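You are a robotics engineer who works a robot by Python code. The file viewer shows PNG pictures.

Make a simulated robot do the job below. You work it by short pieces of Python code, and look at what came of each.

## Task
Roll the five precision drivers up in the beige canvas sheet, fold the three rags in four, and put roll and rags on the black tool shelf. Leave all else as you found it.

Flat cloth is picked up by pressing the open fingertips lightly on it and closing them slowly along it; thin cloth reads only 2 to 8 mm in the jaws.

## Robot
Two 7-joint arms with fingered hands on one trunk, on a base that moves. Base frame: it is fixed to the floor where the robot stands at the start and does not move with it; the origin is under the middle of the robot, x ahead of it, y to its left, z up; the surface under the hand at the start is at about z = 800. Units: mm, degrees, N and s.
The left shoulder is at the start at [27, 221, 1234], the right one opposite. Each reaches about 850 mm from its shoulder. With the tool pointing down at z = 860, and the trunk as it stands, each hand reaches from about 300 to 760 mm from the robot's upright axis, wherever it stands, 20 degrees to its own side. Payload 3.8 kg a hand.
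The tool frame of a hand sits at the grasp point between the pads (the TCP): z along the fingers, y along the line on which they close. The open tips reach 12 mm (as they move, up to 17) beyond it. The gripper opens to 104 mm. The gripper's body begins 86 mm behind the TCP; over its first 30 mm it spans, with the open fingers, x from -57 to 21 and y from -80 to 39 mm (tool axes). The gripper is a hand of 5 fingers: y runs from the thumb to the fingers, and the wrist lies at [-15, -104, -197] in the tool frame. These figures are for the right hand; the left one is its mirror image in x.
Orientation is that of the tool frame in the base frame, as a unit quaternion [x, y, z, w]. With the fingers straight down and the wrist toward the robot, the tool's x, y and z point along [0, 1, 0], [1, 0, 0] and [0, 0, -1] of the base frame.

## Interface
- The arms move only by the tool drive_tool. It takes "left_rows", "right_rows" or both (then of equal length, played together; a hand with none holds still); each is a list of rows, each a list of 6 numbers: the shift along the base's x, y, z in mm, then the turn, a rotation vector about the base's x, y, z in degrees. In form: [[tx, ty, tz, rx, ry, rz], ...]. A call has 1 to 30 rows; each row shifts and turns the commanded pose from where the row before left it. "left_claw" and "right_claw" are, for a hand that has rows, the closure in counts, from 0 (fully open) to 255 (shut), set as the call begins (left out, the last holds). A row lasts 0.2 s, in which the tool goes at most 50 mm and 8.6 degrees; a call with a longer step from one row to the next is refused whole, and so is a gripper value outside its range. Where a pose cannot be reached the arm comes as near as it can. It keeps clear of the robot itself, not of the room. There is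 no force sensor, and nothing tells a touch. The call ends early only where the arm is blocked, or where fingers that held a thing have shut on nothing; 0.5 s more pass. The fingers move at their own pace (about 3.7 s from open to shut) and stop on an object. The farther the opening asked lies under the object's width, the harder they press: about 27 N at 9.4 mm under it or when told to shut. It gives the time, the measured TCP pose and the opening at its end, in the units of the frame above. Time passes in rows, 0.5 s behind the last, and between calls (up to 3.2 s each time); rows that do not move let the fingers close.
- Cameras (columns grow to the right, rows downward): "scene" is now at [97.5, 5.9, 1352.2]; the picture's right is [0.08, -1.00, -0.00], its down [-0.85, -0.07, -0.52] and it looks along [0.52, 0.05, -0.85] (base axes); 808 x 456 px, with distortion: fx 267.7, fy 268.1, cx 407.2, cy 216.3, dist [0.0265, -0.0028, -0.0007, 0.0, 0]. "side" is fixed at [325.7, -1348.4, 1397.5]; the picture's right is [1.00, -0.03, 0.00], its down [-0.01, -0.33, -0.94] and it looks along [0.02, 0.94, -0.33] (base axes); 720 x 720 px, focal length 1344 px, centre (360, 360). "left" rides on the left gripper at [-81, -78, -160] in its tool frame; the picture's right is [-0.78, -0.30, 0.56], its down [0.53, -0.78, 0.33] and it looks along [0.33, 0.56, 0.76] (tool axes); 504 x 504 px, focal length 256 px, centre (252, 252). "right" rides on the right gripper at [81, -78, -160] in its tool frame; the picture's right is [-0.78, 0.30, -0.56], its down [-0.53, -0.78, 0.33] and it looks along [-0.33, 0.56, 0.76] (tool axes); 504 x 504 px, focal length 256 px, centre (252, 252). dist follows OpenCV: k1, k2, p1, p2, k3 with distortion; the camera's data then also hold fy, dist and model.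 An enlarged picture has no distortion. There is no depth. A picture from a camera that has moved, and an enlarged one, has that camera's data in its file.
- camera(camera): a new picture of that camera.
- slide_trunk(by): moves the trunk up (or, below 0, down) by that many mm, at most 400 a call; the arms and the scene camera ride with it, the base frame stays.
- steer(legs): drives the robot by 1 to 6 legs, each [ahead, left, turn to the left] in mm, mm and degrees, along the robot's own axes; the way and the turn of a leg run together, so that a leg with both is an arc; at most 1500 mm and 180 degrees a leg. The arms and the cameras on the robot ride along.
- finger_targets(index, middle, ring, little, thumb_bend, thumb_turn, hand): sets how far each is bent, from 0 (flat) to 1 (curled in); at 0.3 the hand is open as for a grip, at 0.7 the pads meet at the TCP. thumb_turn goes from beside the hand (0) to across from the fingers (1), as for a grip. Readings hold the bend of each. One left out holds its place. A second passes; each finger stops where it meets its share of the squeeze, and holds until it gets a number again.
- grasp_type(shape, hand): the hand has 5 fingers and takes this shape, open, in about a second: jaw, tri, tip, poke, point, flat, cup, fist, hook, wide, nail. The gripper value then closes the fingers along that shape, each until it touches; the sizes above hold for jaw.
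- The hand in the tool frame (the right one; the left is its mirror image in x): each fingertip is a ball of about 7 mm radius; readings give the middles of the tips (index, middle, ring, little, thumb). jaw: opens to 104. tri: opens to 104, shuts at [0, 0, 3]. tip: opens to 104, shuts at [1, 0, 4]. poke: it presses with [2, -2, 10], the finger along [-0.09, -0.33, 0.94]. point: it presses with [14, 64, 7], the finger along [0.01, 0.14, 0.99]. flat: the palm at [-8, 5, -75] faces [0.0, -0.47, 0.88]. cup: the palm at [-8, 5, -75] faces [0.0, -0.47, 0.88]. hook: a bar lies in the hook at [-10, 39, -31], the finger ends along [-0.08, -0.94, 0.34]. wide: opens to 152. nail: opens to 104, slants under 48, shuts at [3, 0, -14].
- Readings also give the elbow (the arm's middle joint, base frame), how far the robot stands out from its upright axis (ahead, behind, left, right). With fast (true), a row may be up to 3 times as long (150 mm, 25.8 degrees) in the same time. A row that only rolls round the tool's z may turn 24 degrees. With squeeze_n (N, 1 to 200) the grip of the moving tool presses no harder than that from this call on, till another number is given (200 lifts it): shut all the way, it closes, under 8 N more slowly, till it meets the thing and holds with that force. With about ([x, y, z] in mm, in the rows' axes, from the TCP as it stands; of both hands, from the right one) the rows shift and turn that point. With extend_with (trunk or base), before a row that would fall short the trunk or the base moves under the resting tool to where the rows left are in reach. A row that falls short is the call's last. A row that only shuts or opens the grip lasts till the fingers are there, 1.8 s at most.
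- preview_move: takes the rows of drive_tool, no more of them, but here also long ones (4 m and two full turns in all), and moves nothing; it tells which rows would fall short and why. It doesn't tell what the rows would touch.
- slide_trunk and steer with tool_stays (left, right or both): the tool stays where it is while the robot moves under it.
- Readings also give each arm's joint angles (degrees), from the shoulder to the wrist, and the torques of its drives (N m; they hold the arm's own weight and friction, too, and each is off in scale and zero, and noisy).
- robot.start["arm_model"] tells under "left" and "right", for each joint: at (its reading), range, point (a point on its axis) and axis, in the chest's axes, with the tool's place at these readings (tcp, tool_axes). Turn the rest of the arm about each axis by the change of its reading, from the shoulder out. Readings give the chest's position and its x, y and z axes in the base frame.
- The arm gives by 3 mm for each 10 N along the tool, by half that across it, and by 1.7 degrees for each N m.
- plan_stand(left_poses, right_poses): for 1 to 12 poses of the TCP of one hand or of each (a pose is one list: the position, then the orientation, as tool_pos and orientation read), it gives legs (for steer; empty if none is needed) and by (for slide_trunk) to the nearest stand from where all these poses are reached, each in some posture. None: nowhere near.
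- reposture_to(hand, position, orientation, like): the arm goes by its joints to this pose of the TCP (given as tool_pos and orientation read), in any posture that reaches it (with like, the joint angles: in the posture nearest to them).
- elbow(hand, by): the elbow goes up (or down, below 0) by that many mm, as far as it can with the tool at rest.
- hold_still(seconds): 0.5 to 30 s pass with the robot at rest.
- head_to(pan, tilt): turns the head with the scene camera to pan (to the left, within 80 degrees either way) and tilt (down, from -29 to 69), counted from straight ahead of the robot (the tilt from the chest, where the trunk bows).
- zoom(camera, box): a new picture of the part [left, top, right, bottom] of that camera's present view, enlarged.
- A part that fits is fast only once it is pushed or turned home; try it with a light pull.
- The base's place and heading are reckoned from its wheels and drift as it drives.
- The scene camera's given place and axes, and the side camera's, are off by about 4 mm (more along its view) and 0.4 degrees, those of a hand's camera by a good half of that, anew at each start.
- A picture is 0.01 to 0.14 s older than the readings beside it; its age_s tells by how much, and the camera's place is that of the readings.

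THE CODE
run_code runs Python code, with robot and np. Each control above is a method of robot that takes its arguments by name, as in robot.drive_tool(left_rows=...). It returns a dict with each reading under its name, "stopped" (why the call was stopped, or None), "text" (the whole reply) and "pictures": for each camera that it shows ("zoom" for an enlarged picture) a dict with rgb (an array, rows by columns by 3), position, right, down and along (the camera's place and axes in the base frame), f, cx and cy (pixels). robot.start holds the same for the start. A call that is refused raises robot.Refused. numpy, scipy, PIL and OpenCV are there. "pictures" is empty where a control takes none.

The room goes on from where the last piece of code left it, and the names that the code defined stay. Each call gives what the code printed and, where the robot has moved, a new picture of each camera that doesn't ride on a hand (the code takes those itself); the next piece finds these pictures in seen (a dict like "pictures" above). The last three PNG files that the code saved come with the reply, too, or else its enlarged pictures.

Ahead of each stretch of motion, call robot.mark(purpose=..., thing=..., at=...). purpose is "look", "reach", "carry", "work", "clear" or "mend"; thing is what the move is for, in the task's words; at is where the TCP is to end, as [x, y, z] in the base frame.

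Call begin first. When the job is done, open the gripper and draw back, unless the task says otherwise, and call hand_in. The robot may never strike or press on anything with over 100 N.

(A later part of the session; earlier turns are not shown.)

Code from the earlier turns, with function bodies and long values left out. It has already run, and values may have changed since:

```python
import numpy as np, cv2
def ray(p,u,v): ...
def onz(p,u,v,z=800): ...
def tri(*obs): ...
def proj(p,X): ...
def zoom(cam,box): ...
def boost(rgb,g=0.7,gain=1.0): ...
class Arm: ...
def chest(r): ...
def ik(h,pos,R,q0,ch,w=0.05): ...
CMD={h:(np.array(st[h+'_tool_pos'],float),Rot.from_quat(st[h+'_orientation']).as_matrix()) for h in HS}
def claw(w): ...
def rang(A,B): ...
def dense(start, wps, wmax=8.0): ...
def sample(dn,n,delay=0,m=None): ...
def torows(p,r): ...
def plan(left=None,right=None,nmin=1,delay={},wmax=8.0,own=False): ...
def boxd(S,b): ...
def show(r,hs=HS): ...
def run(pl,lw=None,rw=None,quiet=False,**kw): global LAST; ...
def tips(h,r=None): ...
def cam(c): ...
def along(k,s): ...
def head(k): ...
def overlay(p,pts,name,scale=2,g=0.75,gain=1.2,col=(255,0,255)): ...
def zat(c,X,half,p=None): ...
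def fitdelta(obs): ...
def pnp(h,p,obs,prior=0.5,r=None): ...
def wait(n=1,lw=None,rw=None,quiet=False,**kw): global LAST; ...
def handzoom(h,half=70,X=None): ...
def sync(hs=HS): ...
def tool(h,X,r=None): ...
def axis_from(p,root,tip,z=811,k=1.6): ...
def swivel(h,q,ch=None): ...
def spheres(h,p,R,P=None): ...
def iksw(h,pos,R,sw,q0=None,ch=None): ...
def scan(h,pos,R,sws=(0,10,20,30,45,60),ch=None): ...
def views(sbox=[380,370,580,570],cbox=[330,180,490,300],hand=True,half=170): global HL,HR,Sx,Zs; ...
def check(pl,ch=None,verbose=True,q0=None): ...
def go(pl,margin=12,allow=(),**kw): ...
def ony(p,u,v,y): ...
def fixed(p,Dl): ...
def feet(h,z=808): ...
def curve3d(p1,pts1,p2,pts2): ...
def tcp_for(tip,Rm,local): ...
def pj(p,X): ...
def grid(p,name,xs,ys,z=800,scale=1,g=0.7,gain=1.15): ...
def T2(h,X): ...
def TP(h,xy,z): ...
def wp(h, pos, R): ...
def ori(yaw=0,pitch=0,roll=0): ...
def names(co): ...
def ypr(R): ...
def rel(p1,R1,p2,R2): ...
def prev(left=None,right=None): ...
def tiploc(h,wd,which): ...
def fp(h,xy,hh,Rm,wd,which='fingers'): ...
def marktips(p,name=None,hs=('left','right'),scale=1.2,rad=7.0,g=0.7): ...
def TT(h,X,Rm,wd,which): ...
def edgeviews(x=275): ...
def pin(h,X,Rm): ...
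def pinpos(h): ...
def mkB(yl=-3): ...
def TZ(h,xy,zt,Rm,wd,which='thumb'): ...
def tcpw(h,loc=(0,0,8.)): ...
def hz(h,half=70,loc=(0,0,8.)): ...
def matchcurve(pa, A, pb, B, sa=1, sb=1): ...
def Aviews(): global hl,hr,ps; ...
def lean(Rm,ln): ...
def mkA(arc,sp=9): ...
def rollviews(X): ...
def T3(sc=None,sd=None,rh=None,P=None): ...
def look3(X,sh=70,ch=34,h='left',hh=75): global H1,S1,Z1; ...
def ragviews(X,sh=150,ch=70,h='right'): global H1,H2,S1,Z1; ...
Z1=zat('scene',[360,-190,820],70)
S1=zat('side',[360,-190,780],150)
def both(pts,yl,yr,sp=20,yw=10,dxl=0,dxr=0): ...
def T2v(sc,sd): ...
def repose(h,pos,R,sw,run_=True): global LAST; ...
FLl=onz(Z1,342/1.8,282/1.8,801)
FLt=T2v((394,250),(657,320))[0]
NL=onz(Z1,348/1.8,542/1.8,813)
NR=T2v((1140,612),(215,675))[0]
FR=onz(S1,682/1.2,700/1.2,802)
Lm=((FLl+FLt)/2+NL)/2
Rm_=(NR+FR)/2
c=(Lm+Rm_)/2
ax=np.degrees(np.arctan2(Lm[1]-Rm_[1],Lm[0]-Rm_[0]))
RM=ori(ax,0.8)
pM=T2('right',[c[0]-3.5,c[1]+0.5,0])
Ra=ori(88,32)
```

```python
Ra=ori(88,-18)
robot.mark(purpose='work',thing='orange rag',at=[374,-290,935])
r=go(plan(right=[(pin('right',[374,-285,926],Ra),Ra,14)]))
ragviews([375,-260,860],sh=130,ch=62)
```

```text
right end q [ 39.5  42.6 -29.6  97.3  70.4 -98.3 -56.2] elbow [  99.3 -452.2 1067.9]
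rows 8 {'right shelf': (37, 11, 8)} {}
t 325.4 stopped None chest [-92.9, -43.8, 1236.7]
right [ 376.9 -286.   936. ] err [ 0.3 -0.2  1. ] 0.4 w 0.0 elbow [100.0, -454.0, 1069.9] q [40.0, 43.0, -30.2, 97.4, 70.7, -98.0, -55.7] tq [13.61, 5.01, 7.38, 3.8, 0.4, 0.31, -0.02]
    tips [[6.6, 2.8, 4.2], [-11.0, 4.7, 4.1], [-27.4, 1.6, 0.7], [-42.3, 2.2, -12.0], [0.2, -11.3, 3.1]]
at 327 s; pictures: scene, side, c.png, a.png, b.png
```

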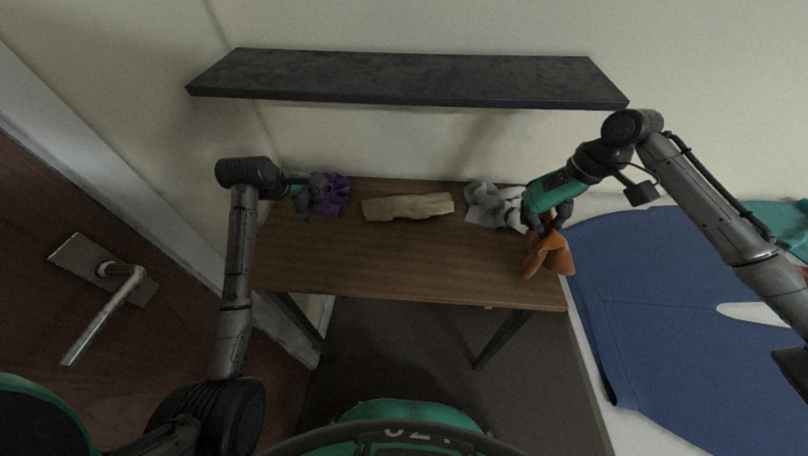

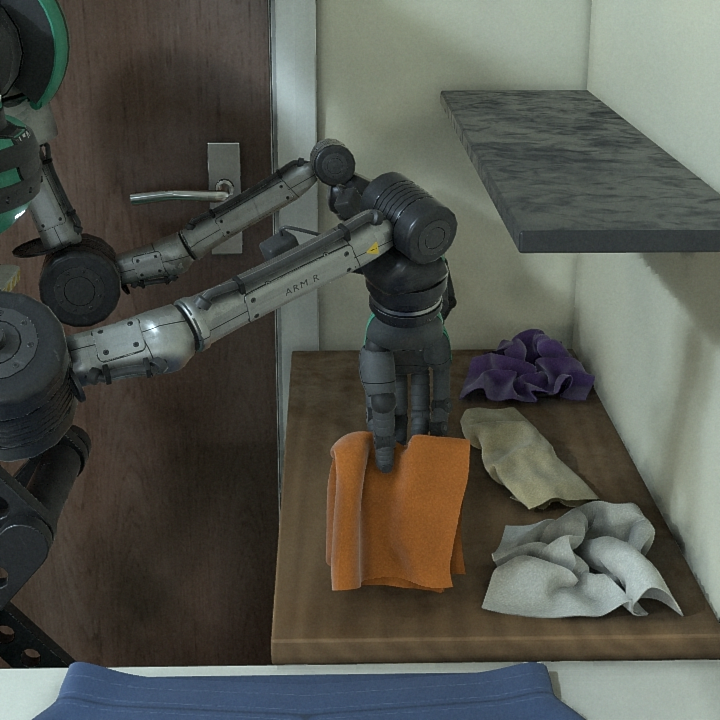

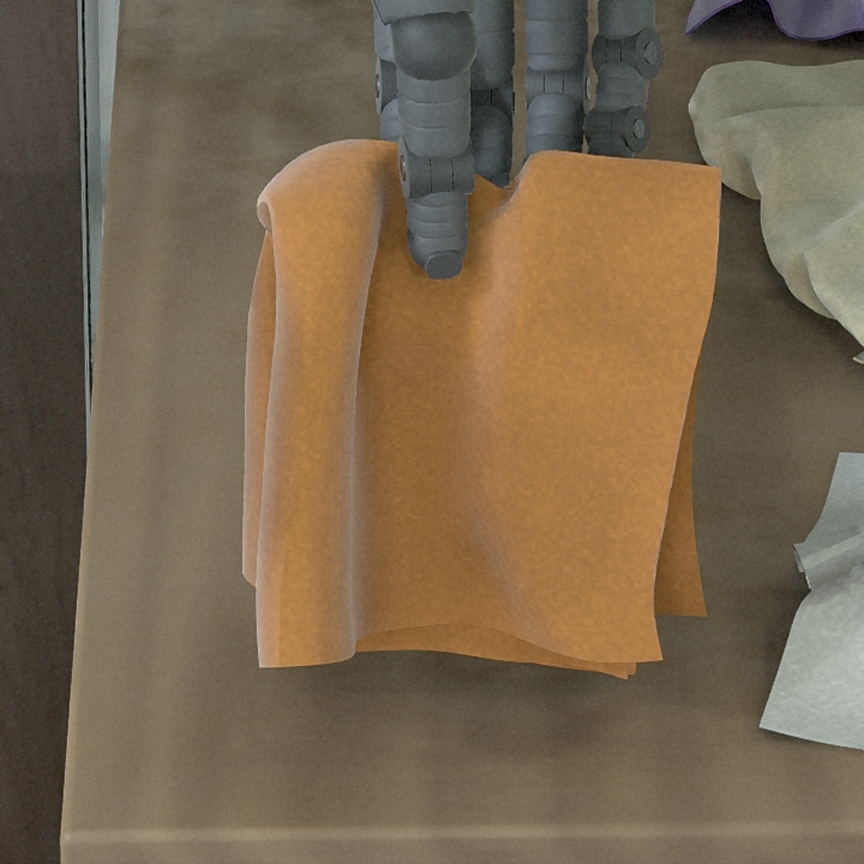

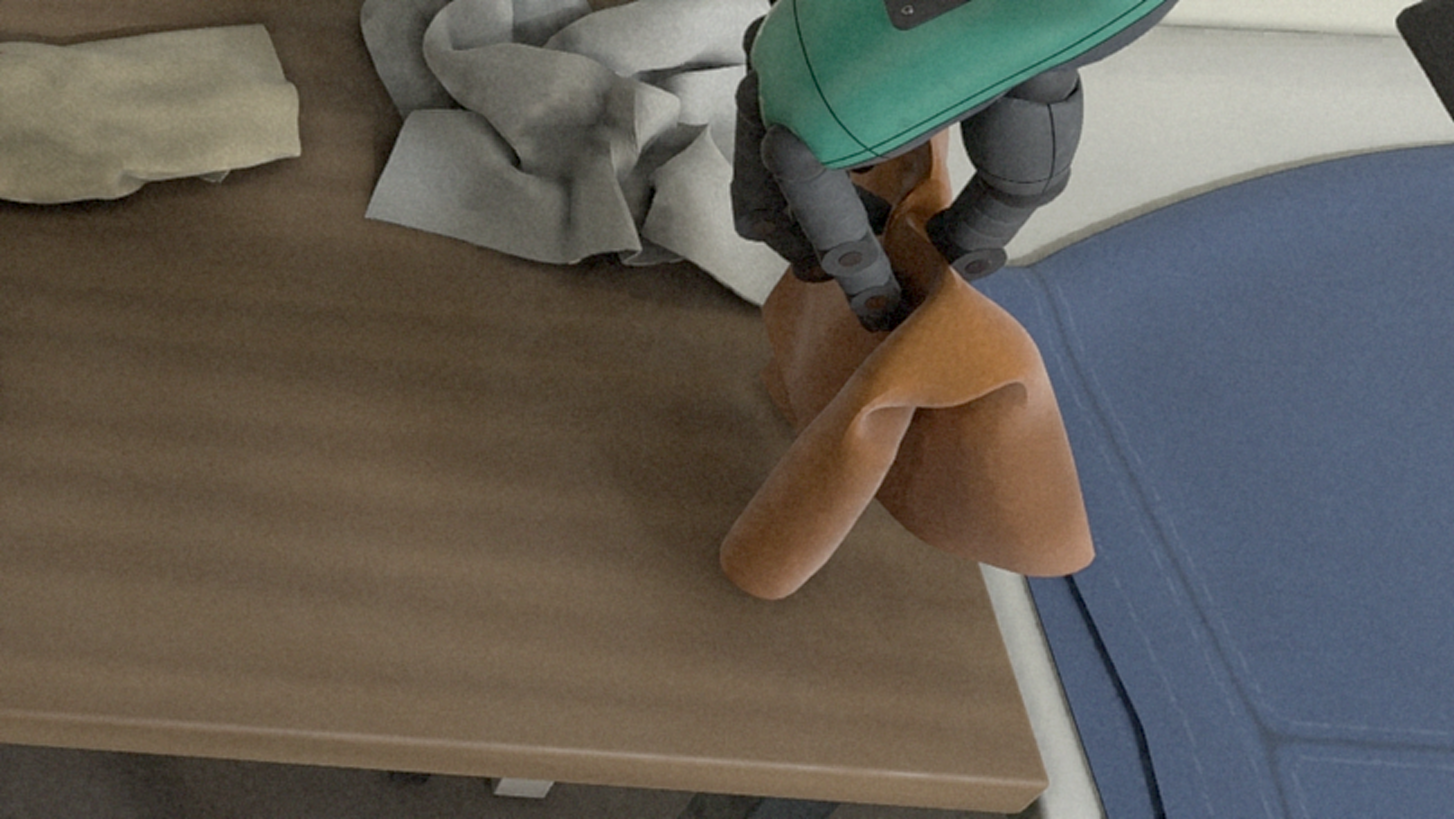

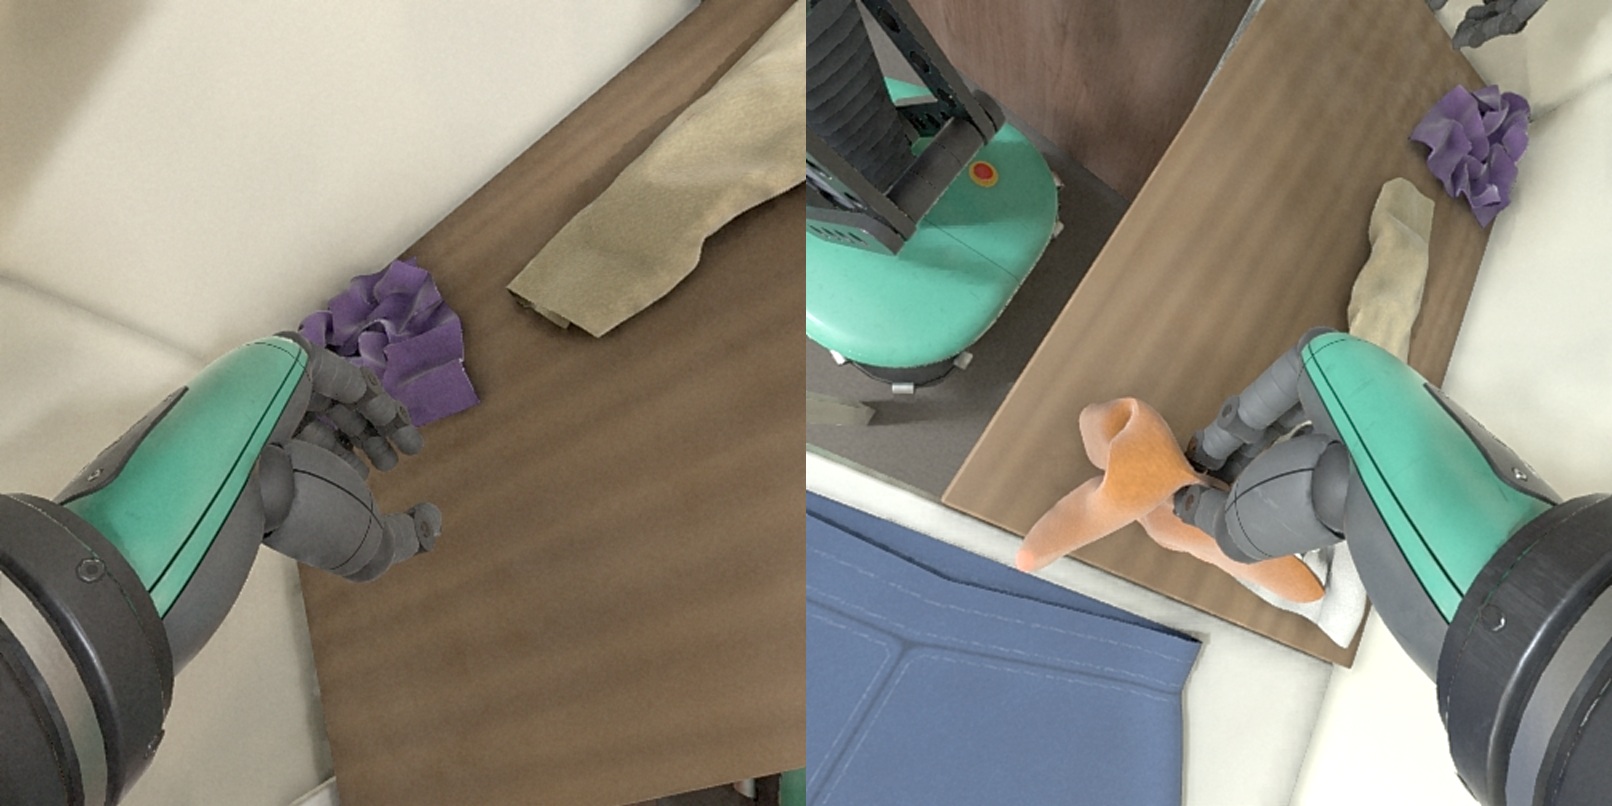

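```python
Rb=ori(4,-16)
pl=plan(right=[(pin('right',[290,-278,928],ori(45,-17)),ori(45,-17),22),(pin('right',[216,-274,915],Rb),Rb,20),(pin('right',[214,-274,880],Rb),Rb,14)])
r=go(pl)
ragviews([260,-260,830],sh=130,ch=75)
```

```text
right end q [-15.2  50.9  -4.1 141.6  34.6 -86.8  35.7] elbow [ -84.9 -490.2 1049.1]
rows 15 {'right limit': (4, 15), 'right ikerr': (np.float64(2.6), np.float64(1.0), 12)} {}
NOT RUN: ['right ikerr']
Traceback (most recent call last):
  File "code159", line 3, in <module>
    r=go(pl)
  File "code47", line 31, in go
    if bad: print('NOT RUN:',bad);raise SystemExit
                                  ^^^^^^^^^^^^^^^^
SystemExit
at 327 s; pictures: none, as the robot has not moved
```

```python
Rb=ori(8,-22)
pl=plan(right=[(pin('right',[300,-280,926],ori(50,-20)),ori(50,-20),22),(pin('right',[228,-278,908],ori(12,-22)),ori(12,-22),20),(pin('right',[220,-276,878],Rb),Rb,14)])
r=go(pl)
ragviews([260,-260,830],sh=130,ch=75)
```

```text
right end q [ -5.3  53.2 -10.2 136.1  42.2 -90.5  32.9] elbow [ -52.1 -495.7 1053.2]
rows 13 {} {}
t 329.6 stopped None chest [-93.1, -43.8, 1236.7]
right [ 224.6 -278.4  887.5] err [-0.3  0.3  0.7] 0.3 w 0.0 elbow [-46.1, -506.1, 1067.0] q [-3.6, 56.9, -12.4, 136.1, 44.5, -88.5, 35.4] tq [6.61, 6.64, 6.66, 4.52, -0.13, 0.48, 0.01]
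    tips [[6.6, 2.8, 4.2], [-11.0, 4.7, 4.1], [-27.4, 1.6, 0.7], [-42.3, 2.2, -12.0], [-0.9, -11.9, 2.8]]
at 331 s; pictures: scene, side, c.png, a.png, b.png
```

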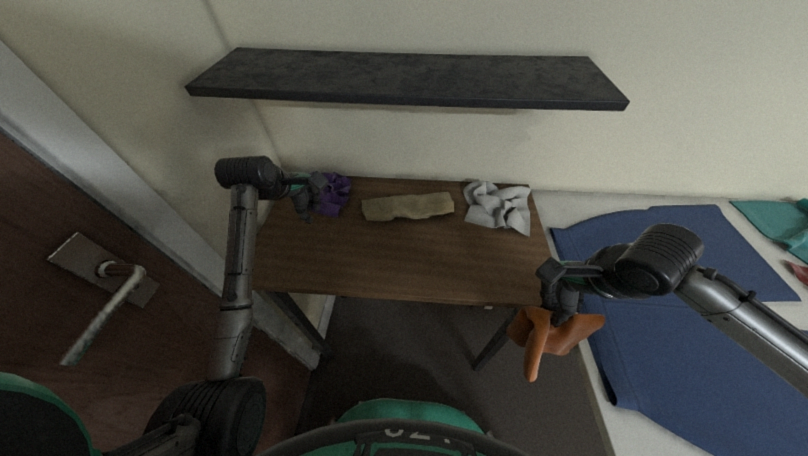

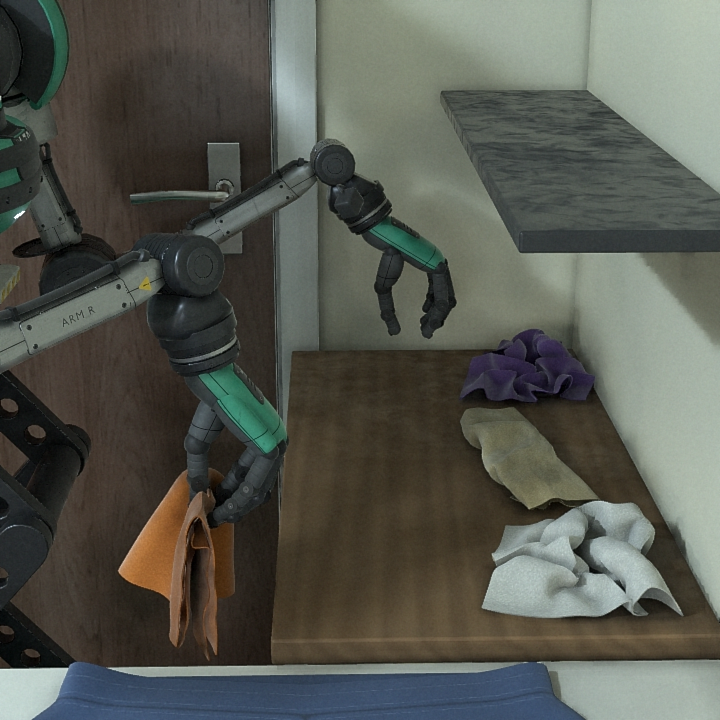

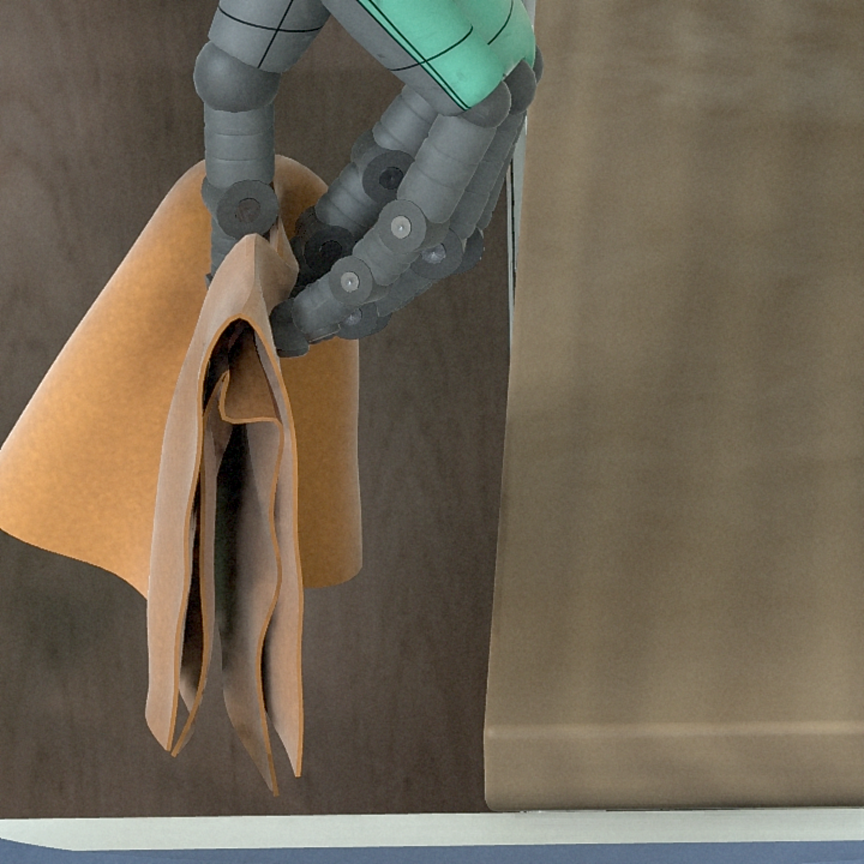

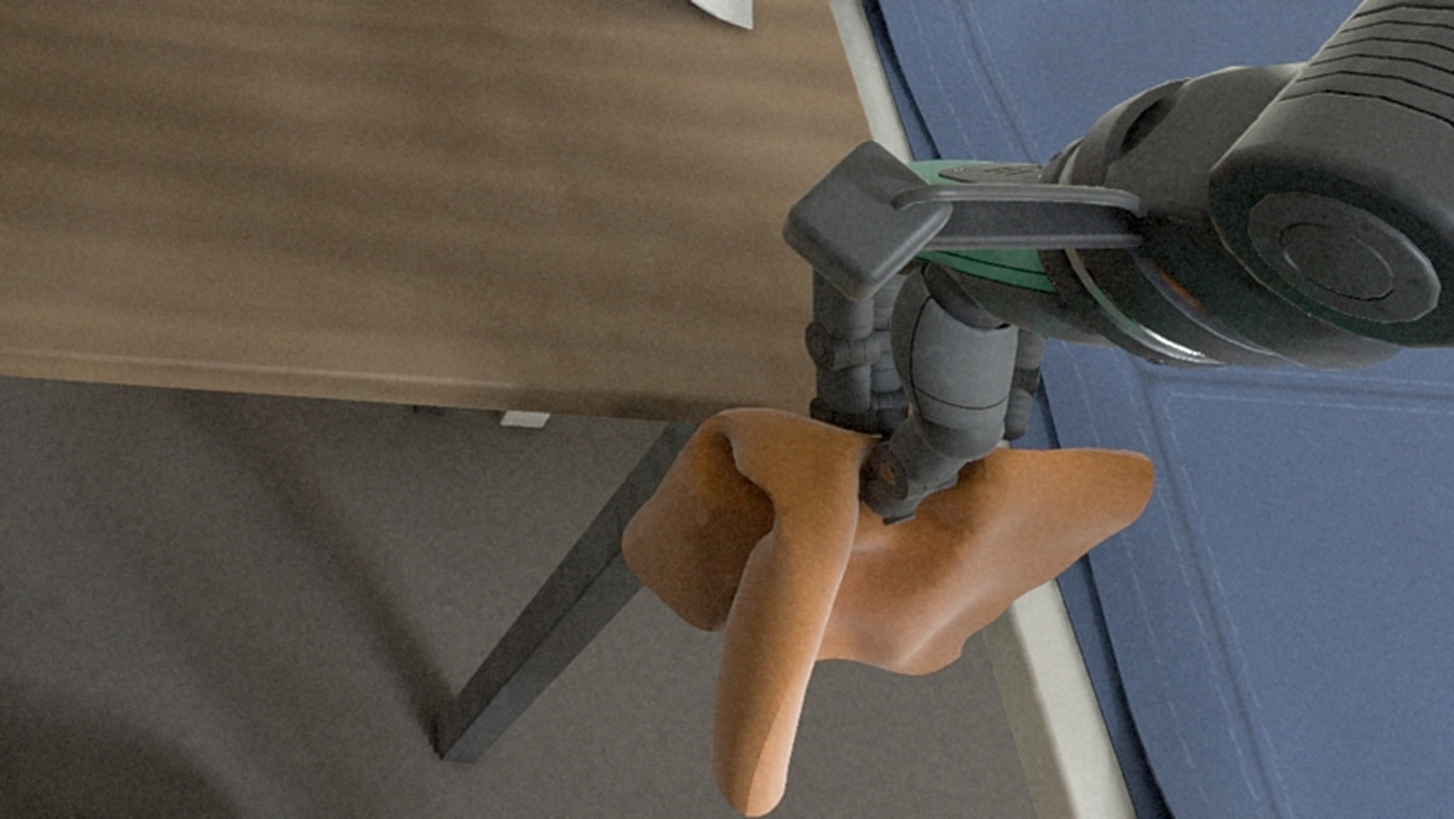

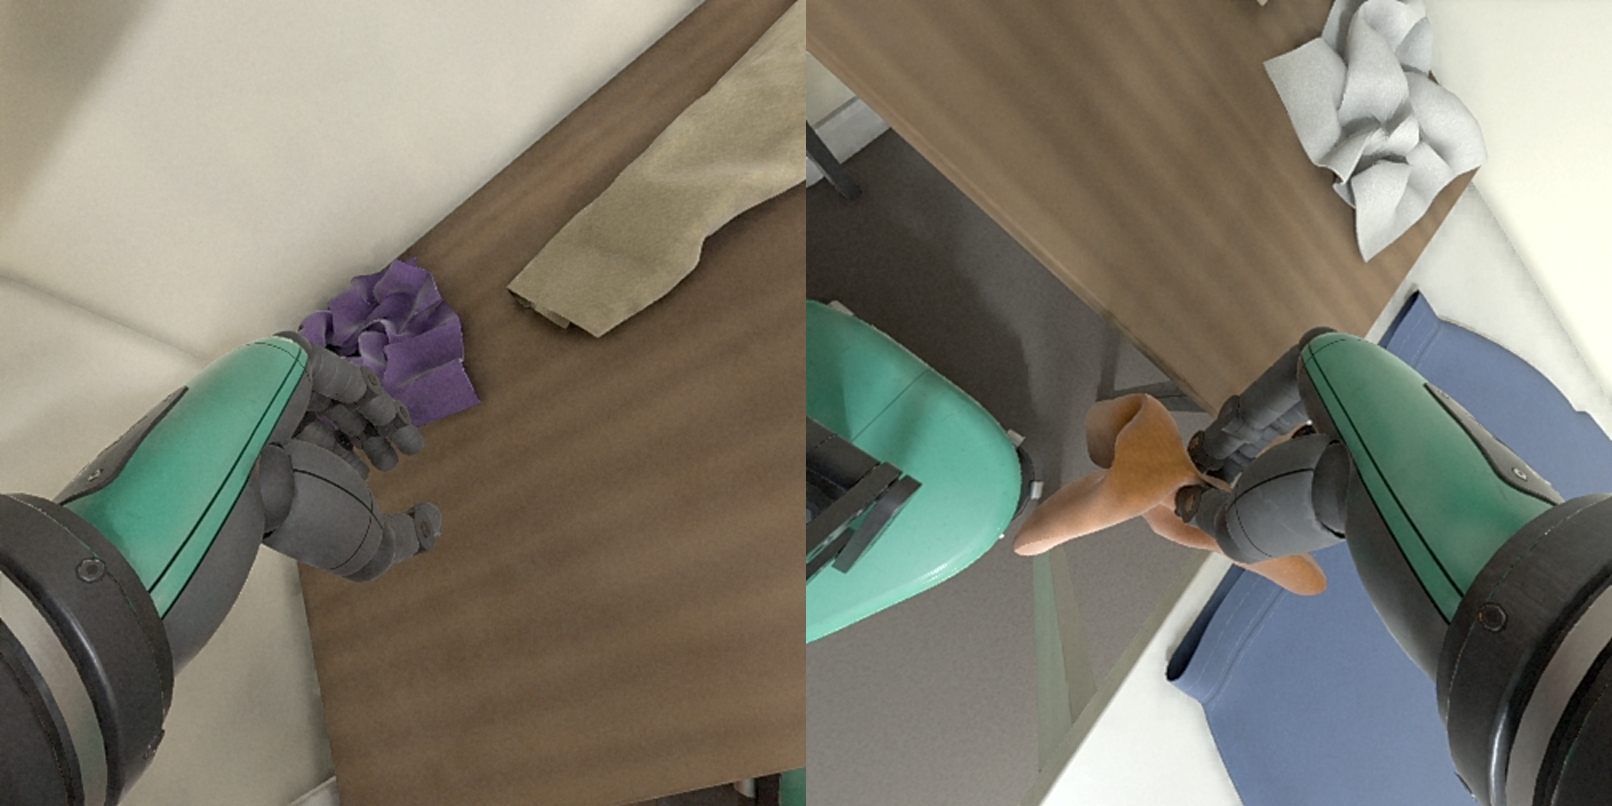

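```python
Rb=ori(4,-22);Rc=ori(2,-24)
pl=plan(right=[(pin('right',[236,-274,862],Rb),Rb,12),(pin('right',[300,-274,856],Rb),Rb,14),(pin('right',[360,-274,842],Rc),Rc,14),(pin('right',[402,-274,823],Rc),Rc,10)])
r=go(pl,allow=('right table',))
ragviews([360,-270,820],sh=110,ch=55)
```

```text
right end q [ 31.5  33.3 -30.2  89.7  36.5 -87.2  22.7] elbow [  87.5 -413.  1024.1]
rows 17 {} {}
t 334.7 stopped None chest [-93.1, -43.8, 1236.7]
right [ 407.3 -276.   832.7] err [0.3 0.9 1. ] 0.3 w 0.0 elbow [88.0, -412.9, 1024.2] q [31.6, 33.2, -30.3, 89.9, 36.3, -87.4, 23.0] tq [14.16, 3.02, 6.54, 5.2, -0.05, 0.52, 0.0]
    tips [[6.6, 2.8, 4.2], [-11.0, 4.7, 4.1], [-27.4, 1.6, 0.7], [-42.3, 2.2, -12.0], [-0.9, -11.9, 2.8]]
at 335 s; pictures: scene, side, c.png, a.png, b.png
```

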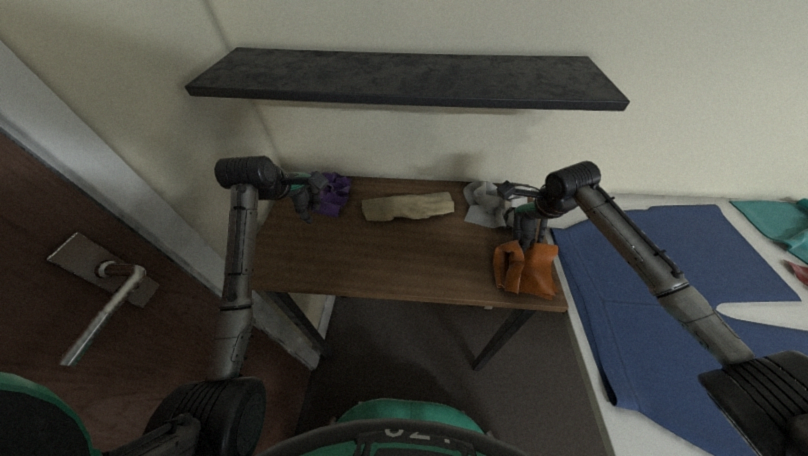

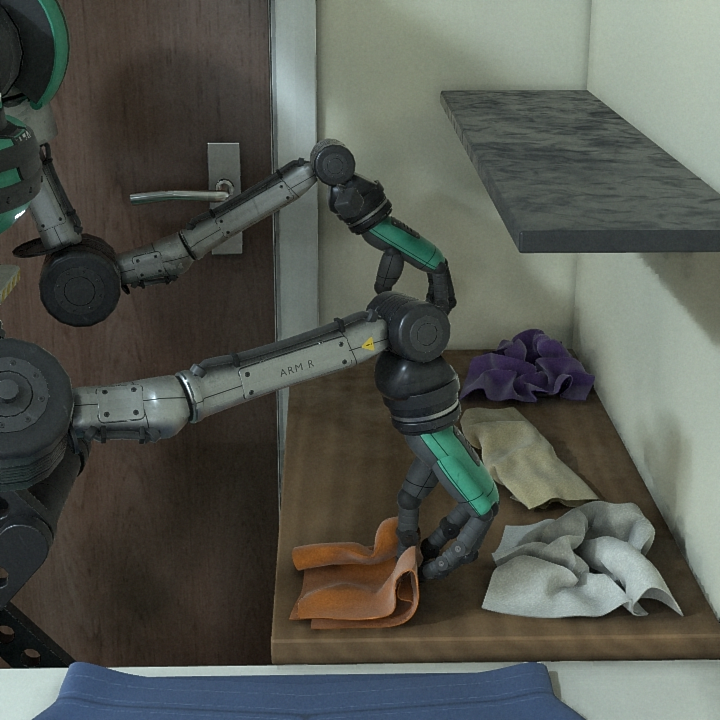

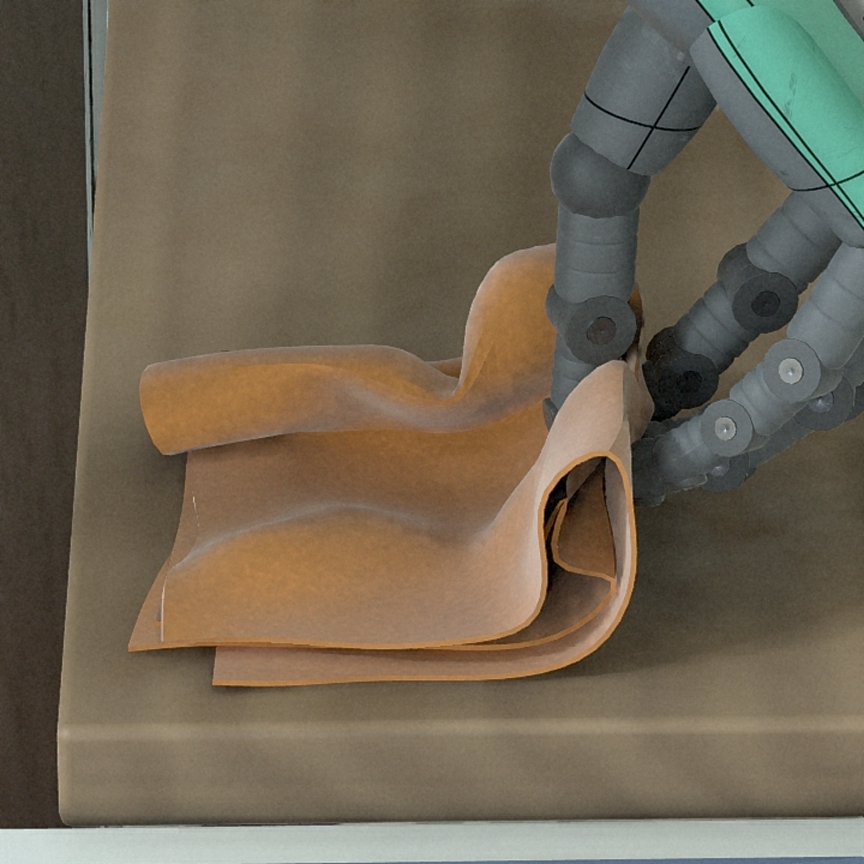

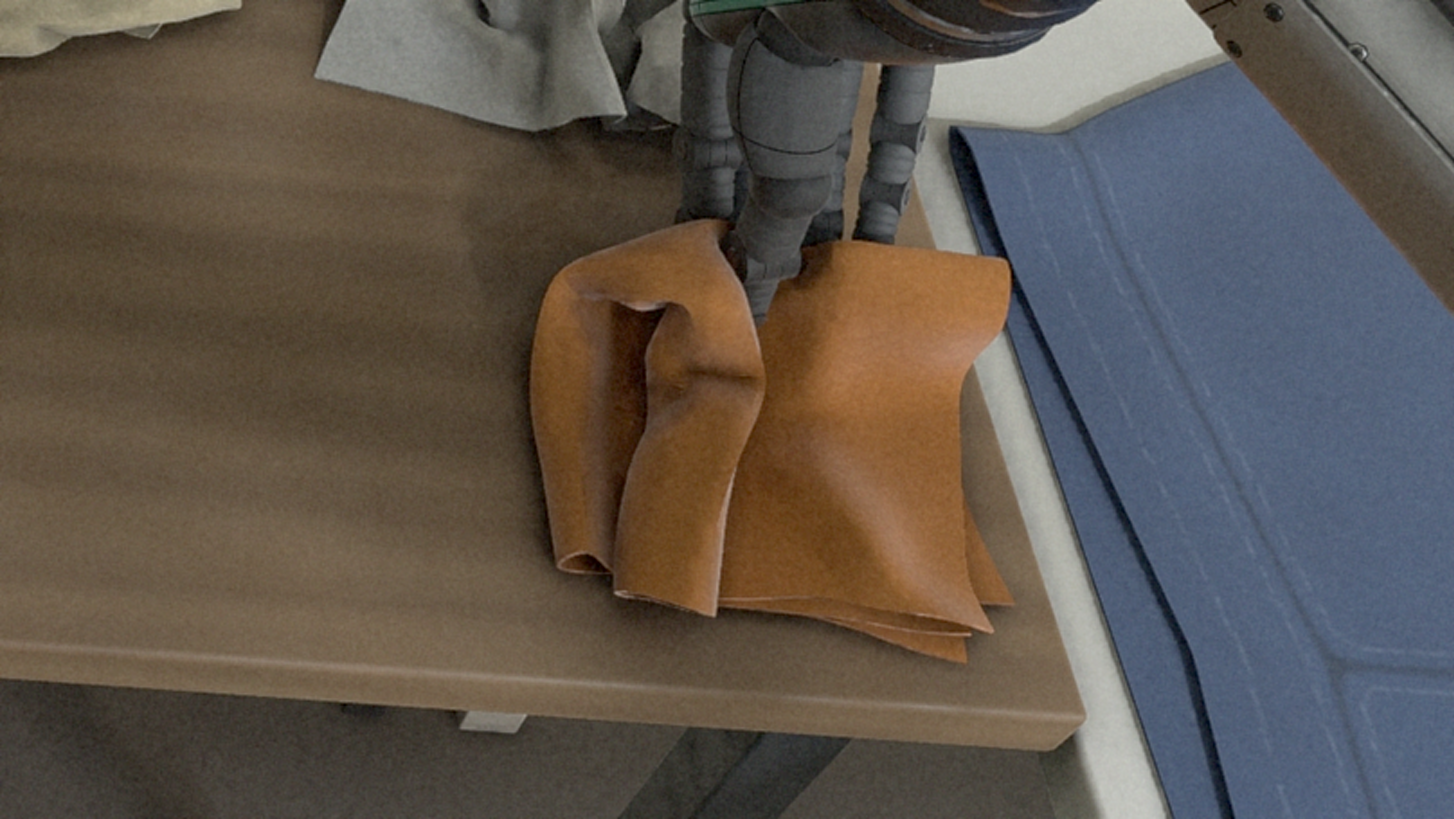

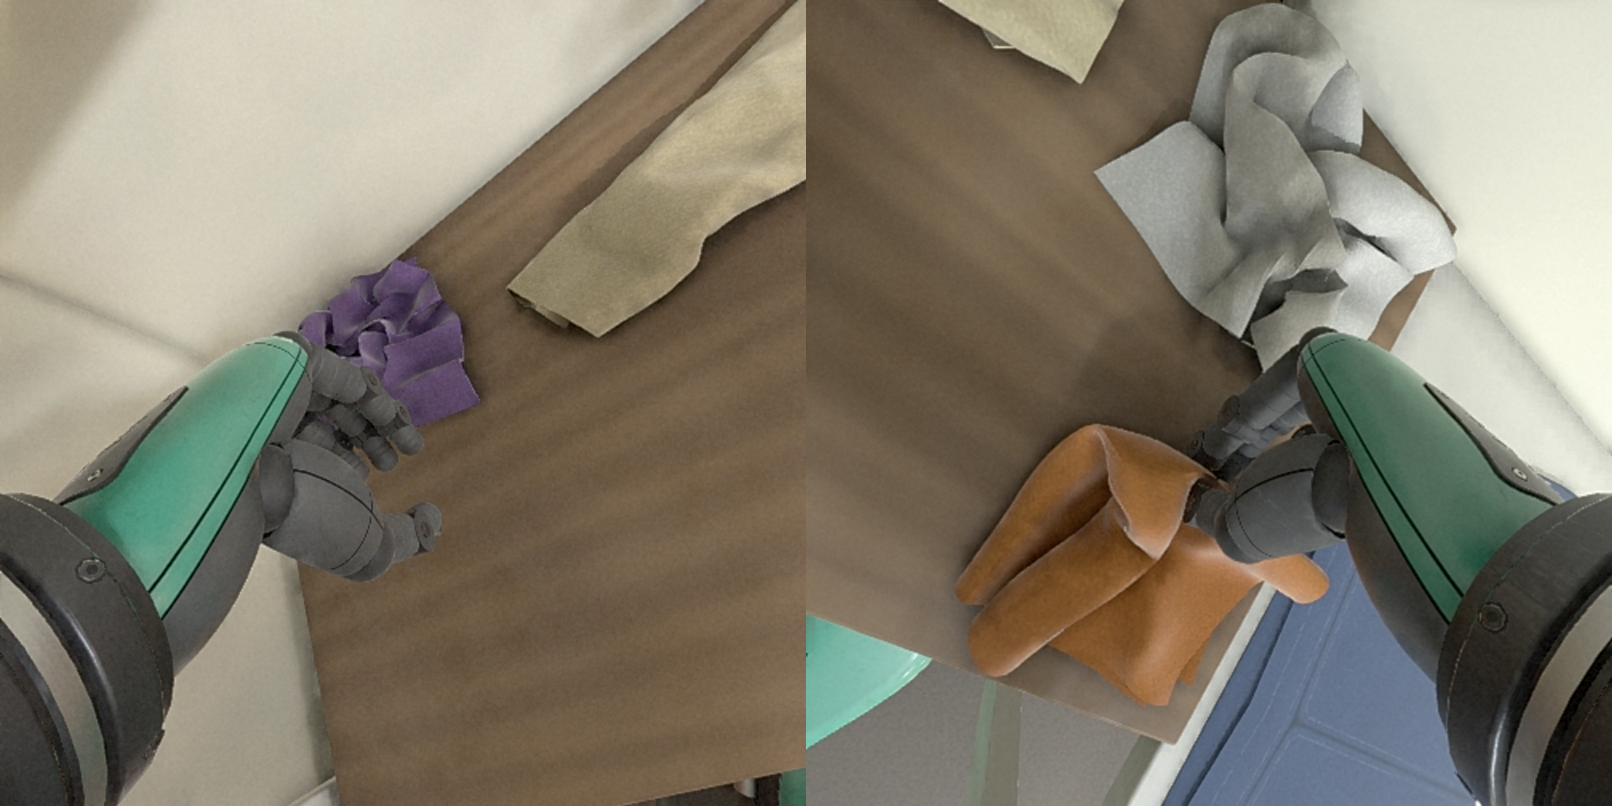

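```python
robot.mark(purpose='clear',thing='orange rag',at=[430,-275,890])
pR,RR_=CMD['right']
r=go(plan(right=[(pR+[26,0,6],ori(2,-14),4.2)]),rw=40,allow=('right table',))
r=go(plan(right=[(pR+[32,0,30],ori(2,-8),9),(pR+[15,15,75],ori(10,0),16)]),allow=('right table',))
ragviews([360,-270,820],sh=110,ch=55)
```

```text
right end q [ 29.   34.4 -29.1  93.   32.4 -78.6  24. ] elbow [  77.  -418.4 1021.3]
rows 8 {} {}
t 336.5 stopped None chest [-93.1, -43.8, 1236.7]
right [ 433.4 -276.   839.1] err [0.4 0.9 1.4] 0.2 w 40.8 elbow [77.9, -418.1, 1021.0] q [29.2, 34.3, -29.2, 93.1, 32.3, -79.0, 24.2] tq [12.74, 4.16, 6.47, 5.99, -0.13, 0.66, 0.14]
    tips [[5.8, 27.3, 4.0], [-11.2, 27.5, 3.9], [-28.1, 27.0, 0.1], [-42.6, 28.7, -12.2], [-0.1, -27.8, 2.8]]
right end q [ 21.7  42.1 -23.9 111.6  33.3 -72.4  23.4] elbow [  42.1 -451.9 1029.5]
rows 8 {} {}
t 338.5 stopped None chest [-93.1, -43.8, 1236.7]
right [ 421.9 -261.1  908.3] err [-0.1  0.8  1.6] 0.4 w 40.8 elbow [43.0, -451.0, 1028.9] q [21.9, 41.9, -23.8, 111.7, 33.3, -73.0, 23.6] tq [11.46, 5.12, 7.39, 5.17, -0.06, 0.83, -0.02]
    tips [[5.8, 27.3, 4.0], [-11.2, 27.5, 3.9], [-28.1, 27.0, 0.1], [-42.6, 28.7, -12.2], [-0.1, -27.8, 2.8]]
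at 339 s; pictures: scene, side, c.png, a.png, b.png
```

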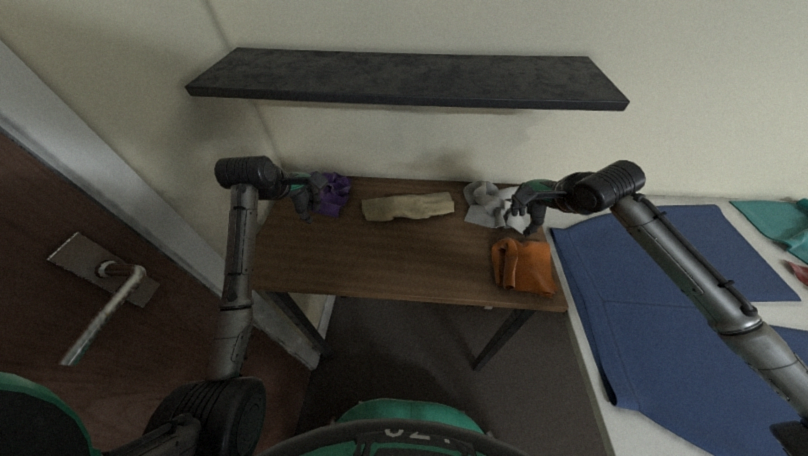

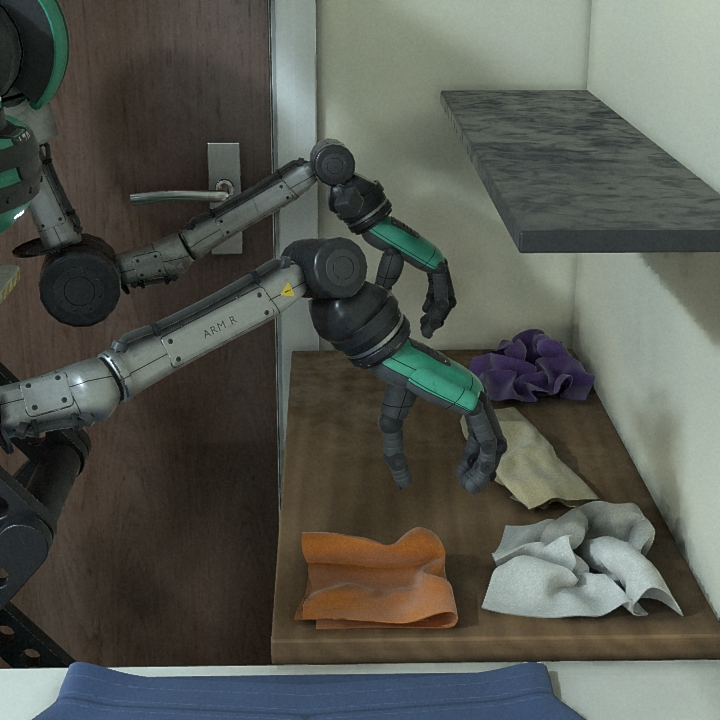

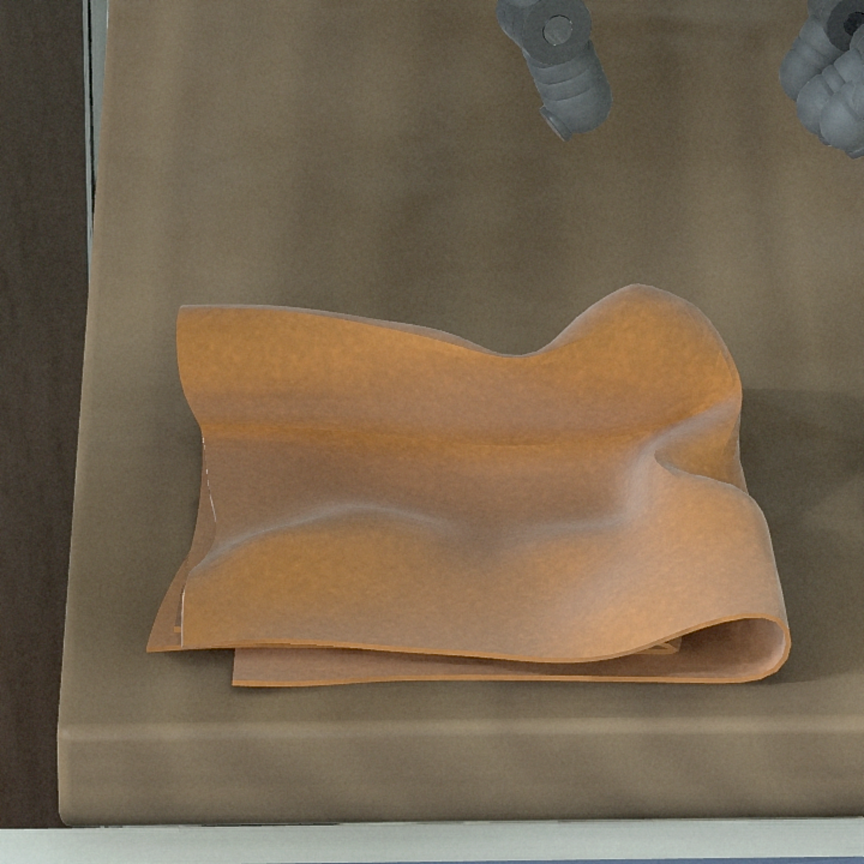

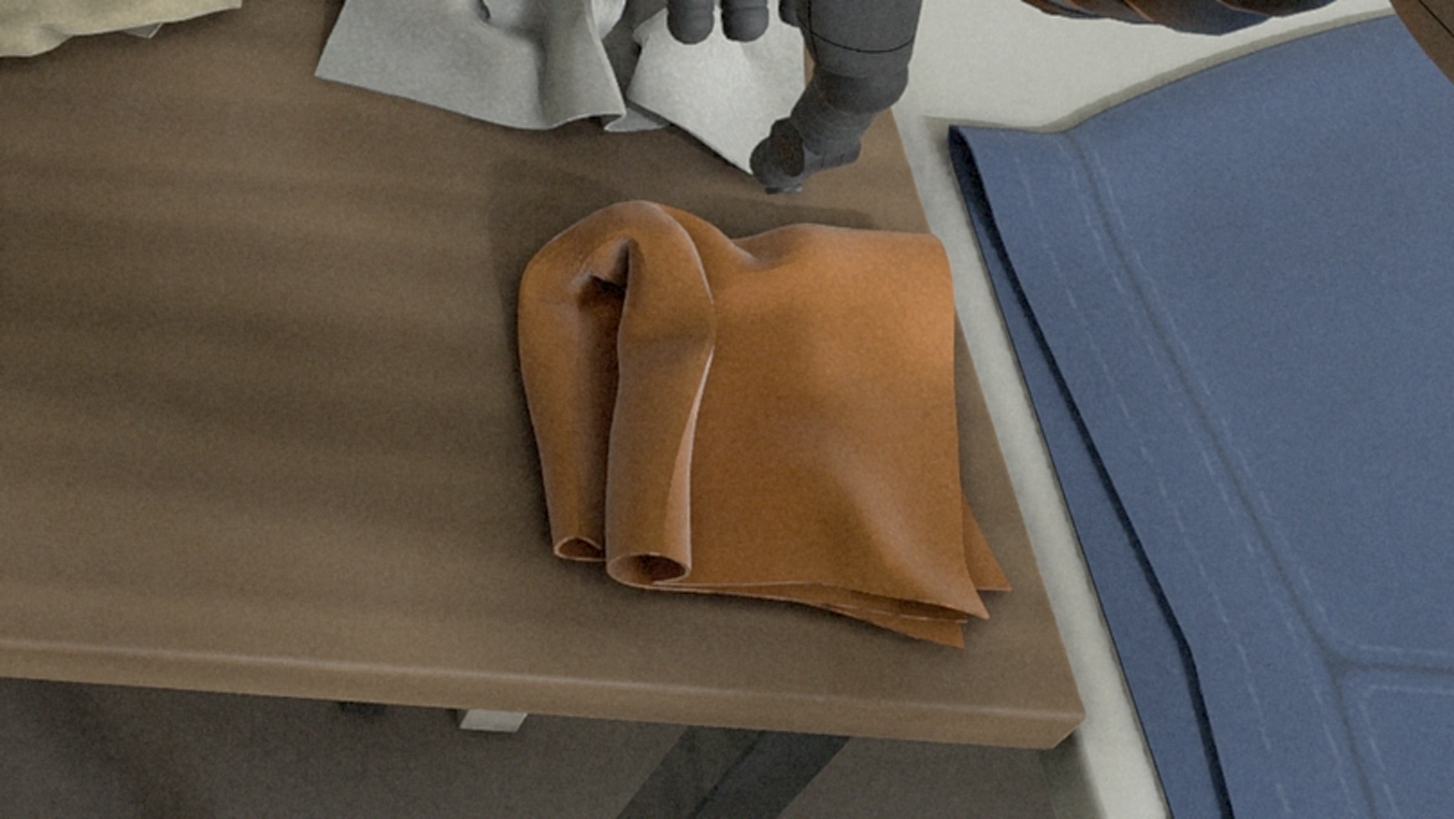

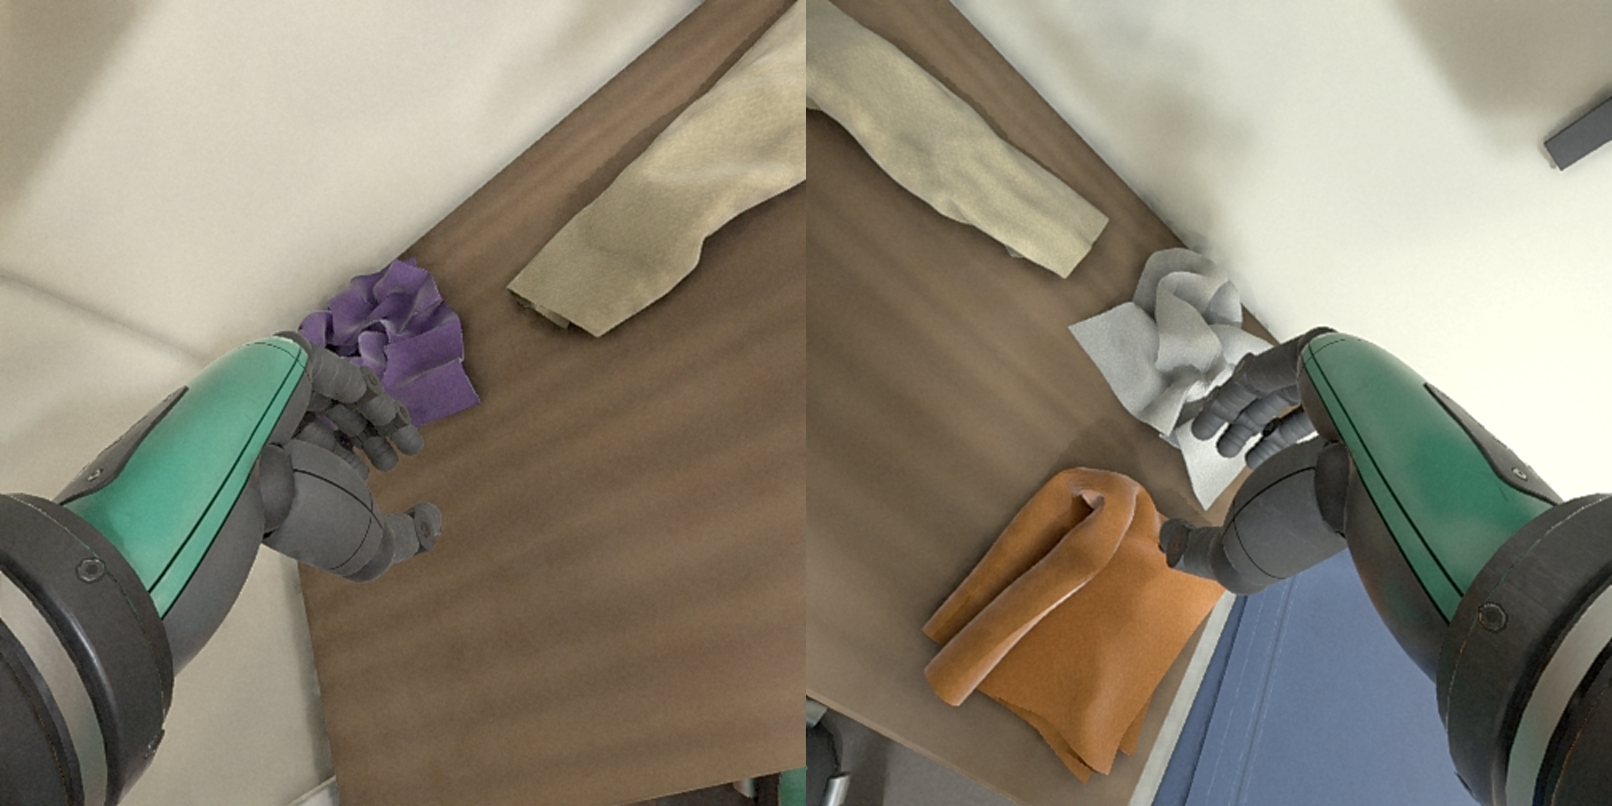

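```python
robot.mark(purpose='reach',thing='purple rag',at=[535,308,850])
RPl=ori(4,-6)
pP=TZ('left',[554,319],812,RPl,25,'fingers');print(pP)
pl=plan(left=[(pP+[-30,-12,52],RPl,22),(pP+[-8,-2,36],RPl,14)],right=[(np.array([385,-120,905.]),ori(28,0),22)],own=True)
r=go(pl,rw=24)
look3([545,318,810],h='left',sh=60,ch=30,hh=100)
```

```text
[536.1 306.1 817.9]
left end q [ 36.7   9.9  11.1  69.4   7.5 -73.4 -10.2] elbow [ 128.6  232.9 1010.8]
right end q [ 27.2  31.  -37.5 114.5  29.7 -75.7  18.6] elbow [  72.4 -400.3 1006.6]
rows 9 {'left shelf': (27, 11, 7), 'left lever': (41, 16, 9), 'left leftwall': (40, 8, 9)} {'q2': (np.float64(2.4), 0)}
t 340.8 stopped None chest [-92.8, -43.8, 1236.1]
left [528.2 304.  853.8] err [ 0.1 -0.1 -0.1] 0.2 w 25.1 elbow [124.0, 252.0, 1012.1] q [36.1, 14.4, 5.1, 69.6, 12.5, -72.8, -5.9] tq [13.93, 4.01, 1.04, 7.26, 0.03, 0.68, 0.01]
    tips [[-6.8, 19.1, 4.7], [11.4, 19.1, 4.9], [27.8, 19.4, 0.0], [42.1, 21.8, -11.7], [-0.4, -20.1, 3.1]]
right [ 385.1 -119.4  906.4] err [0.1 0.6 1.4] 0.3 w 24.3 elbow [74.0, -399.1, 1006.0] q [27.5, 30.8, -37.5, 114.6, 29.5, -76.4, 18.9] tq [11.42, 1.32, 6.5, 5.86, -0.02, 0.9, 0.03]
    tips [[6.5, 19.2, 4.4], [-10.3, 19.0, 4.2], [-28.1, 20.9, -0.3], [-44.1, 21.8, -11.8], [0.7, -20.0, 3.3]]
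at 341 s; pictures: scene, side, c.png, a.png, b.png
```

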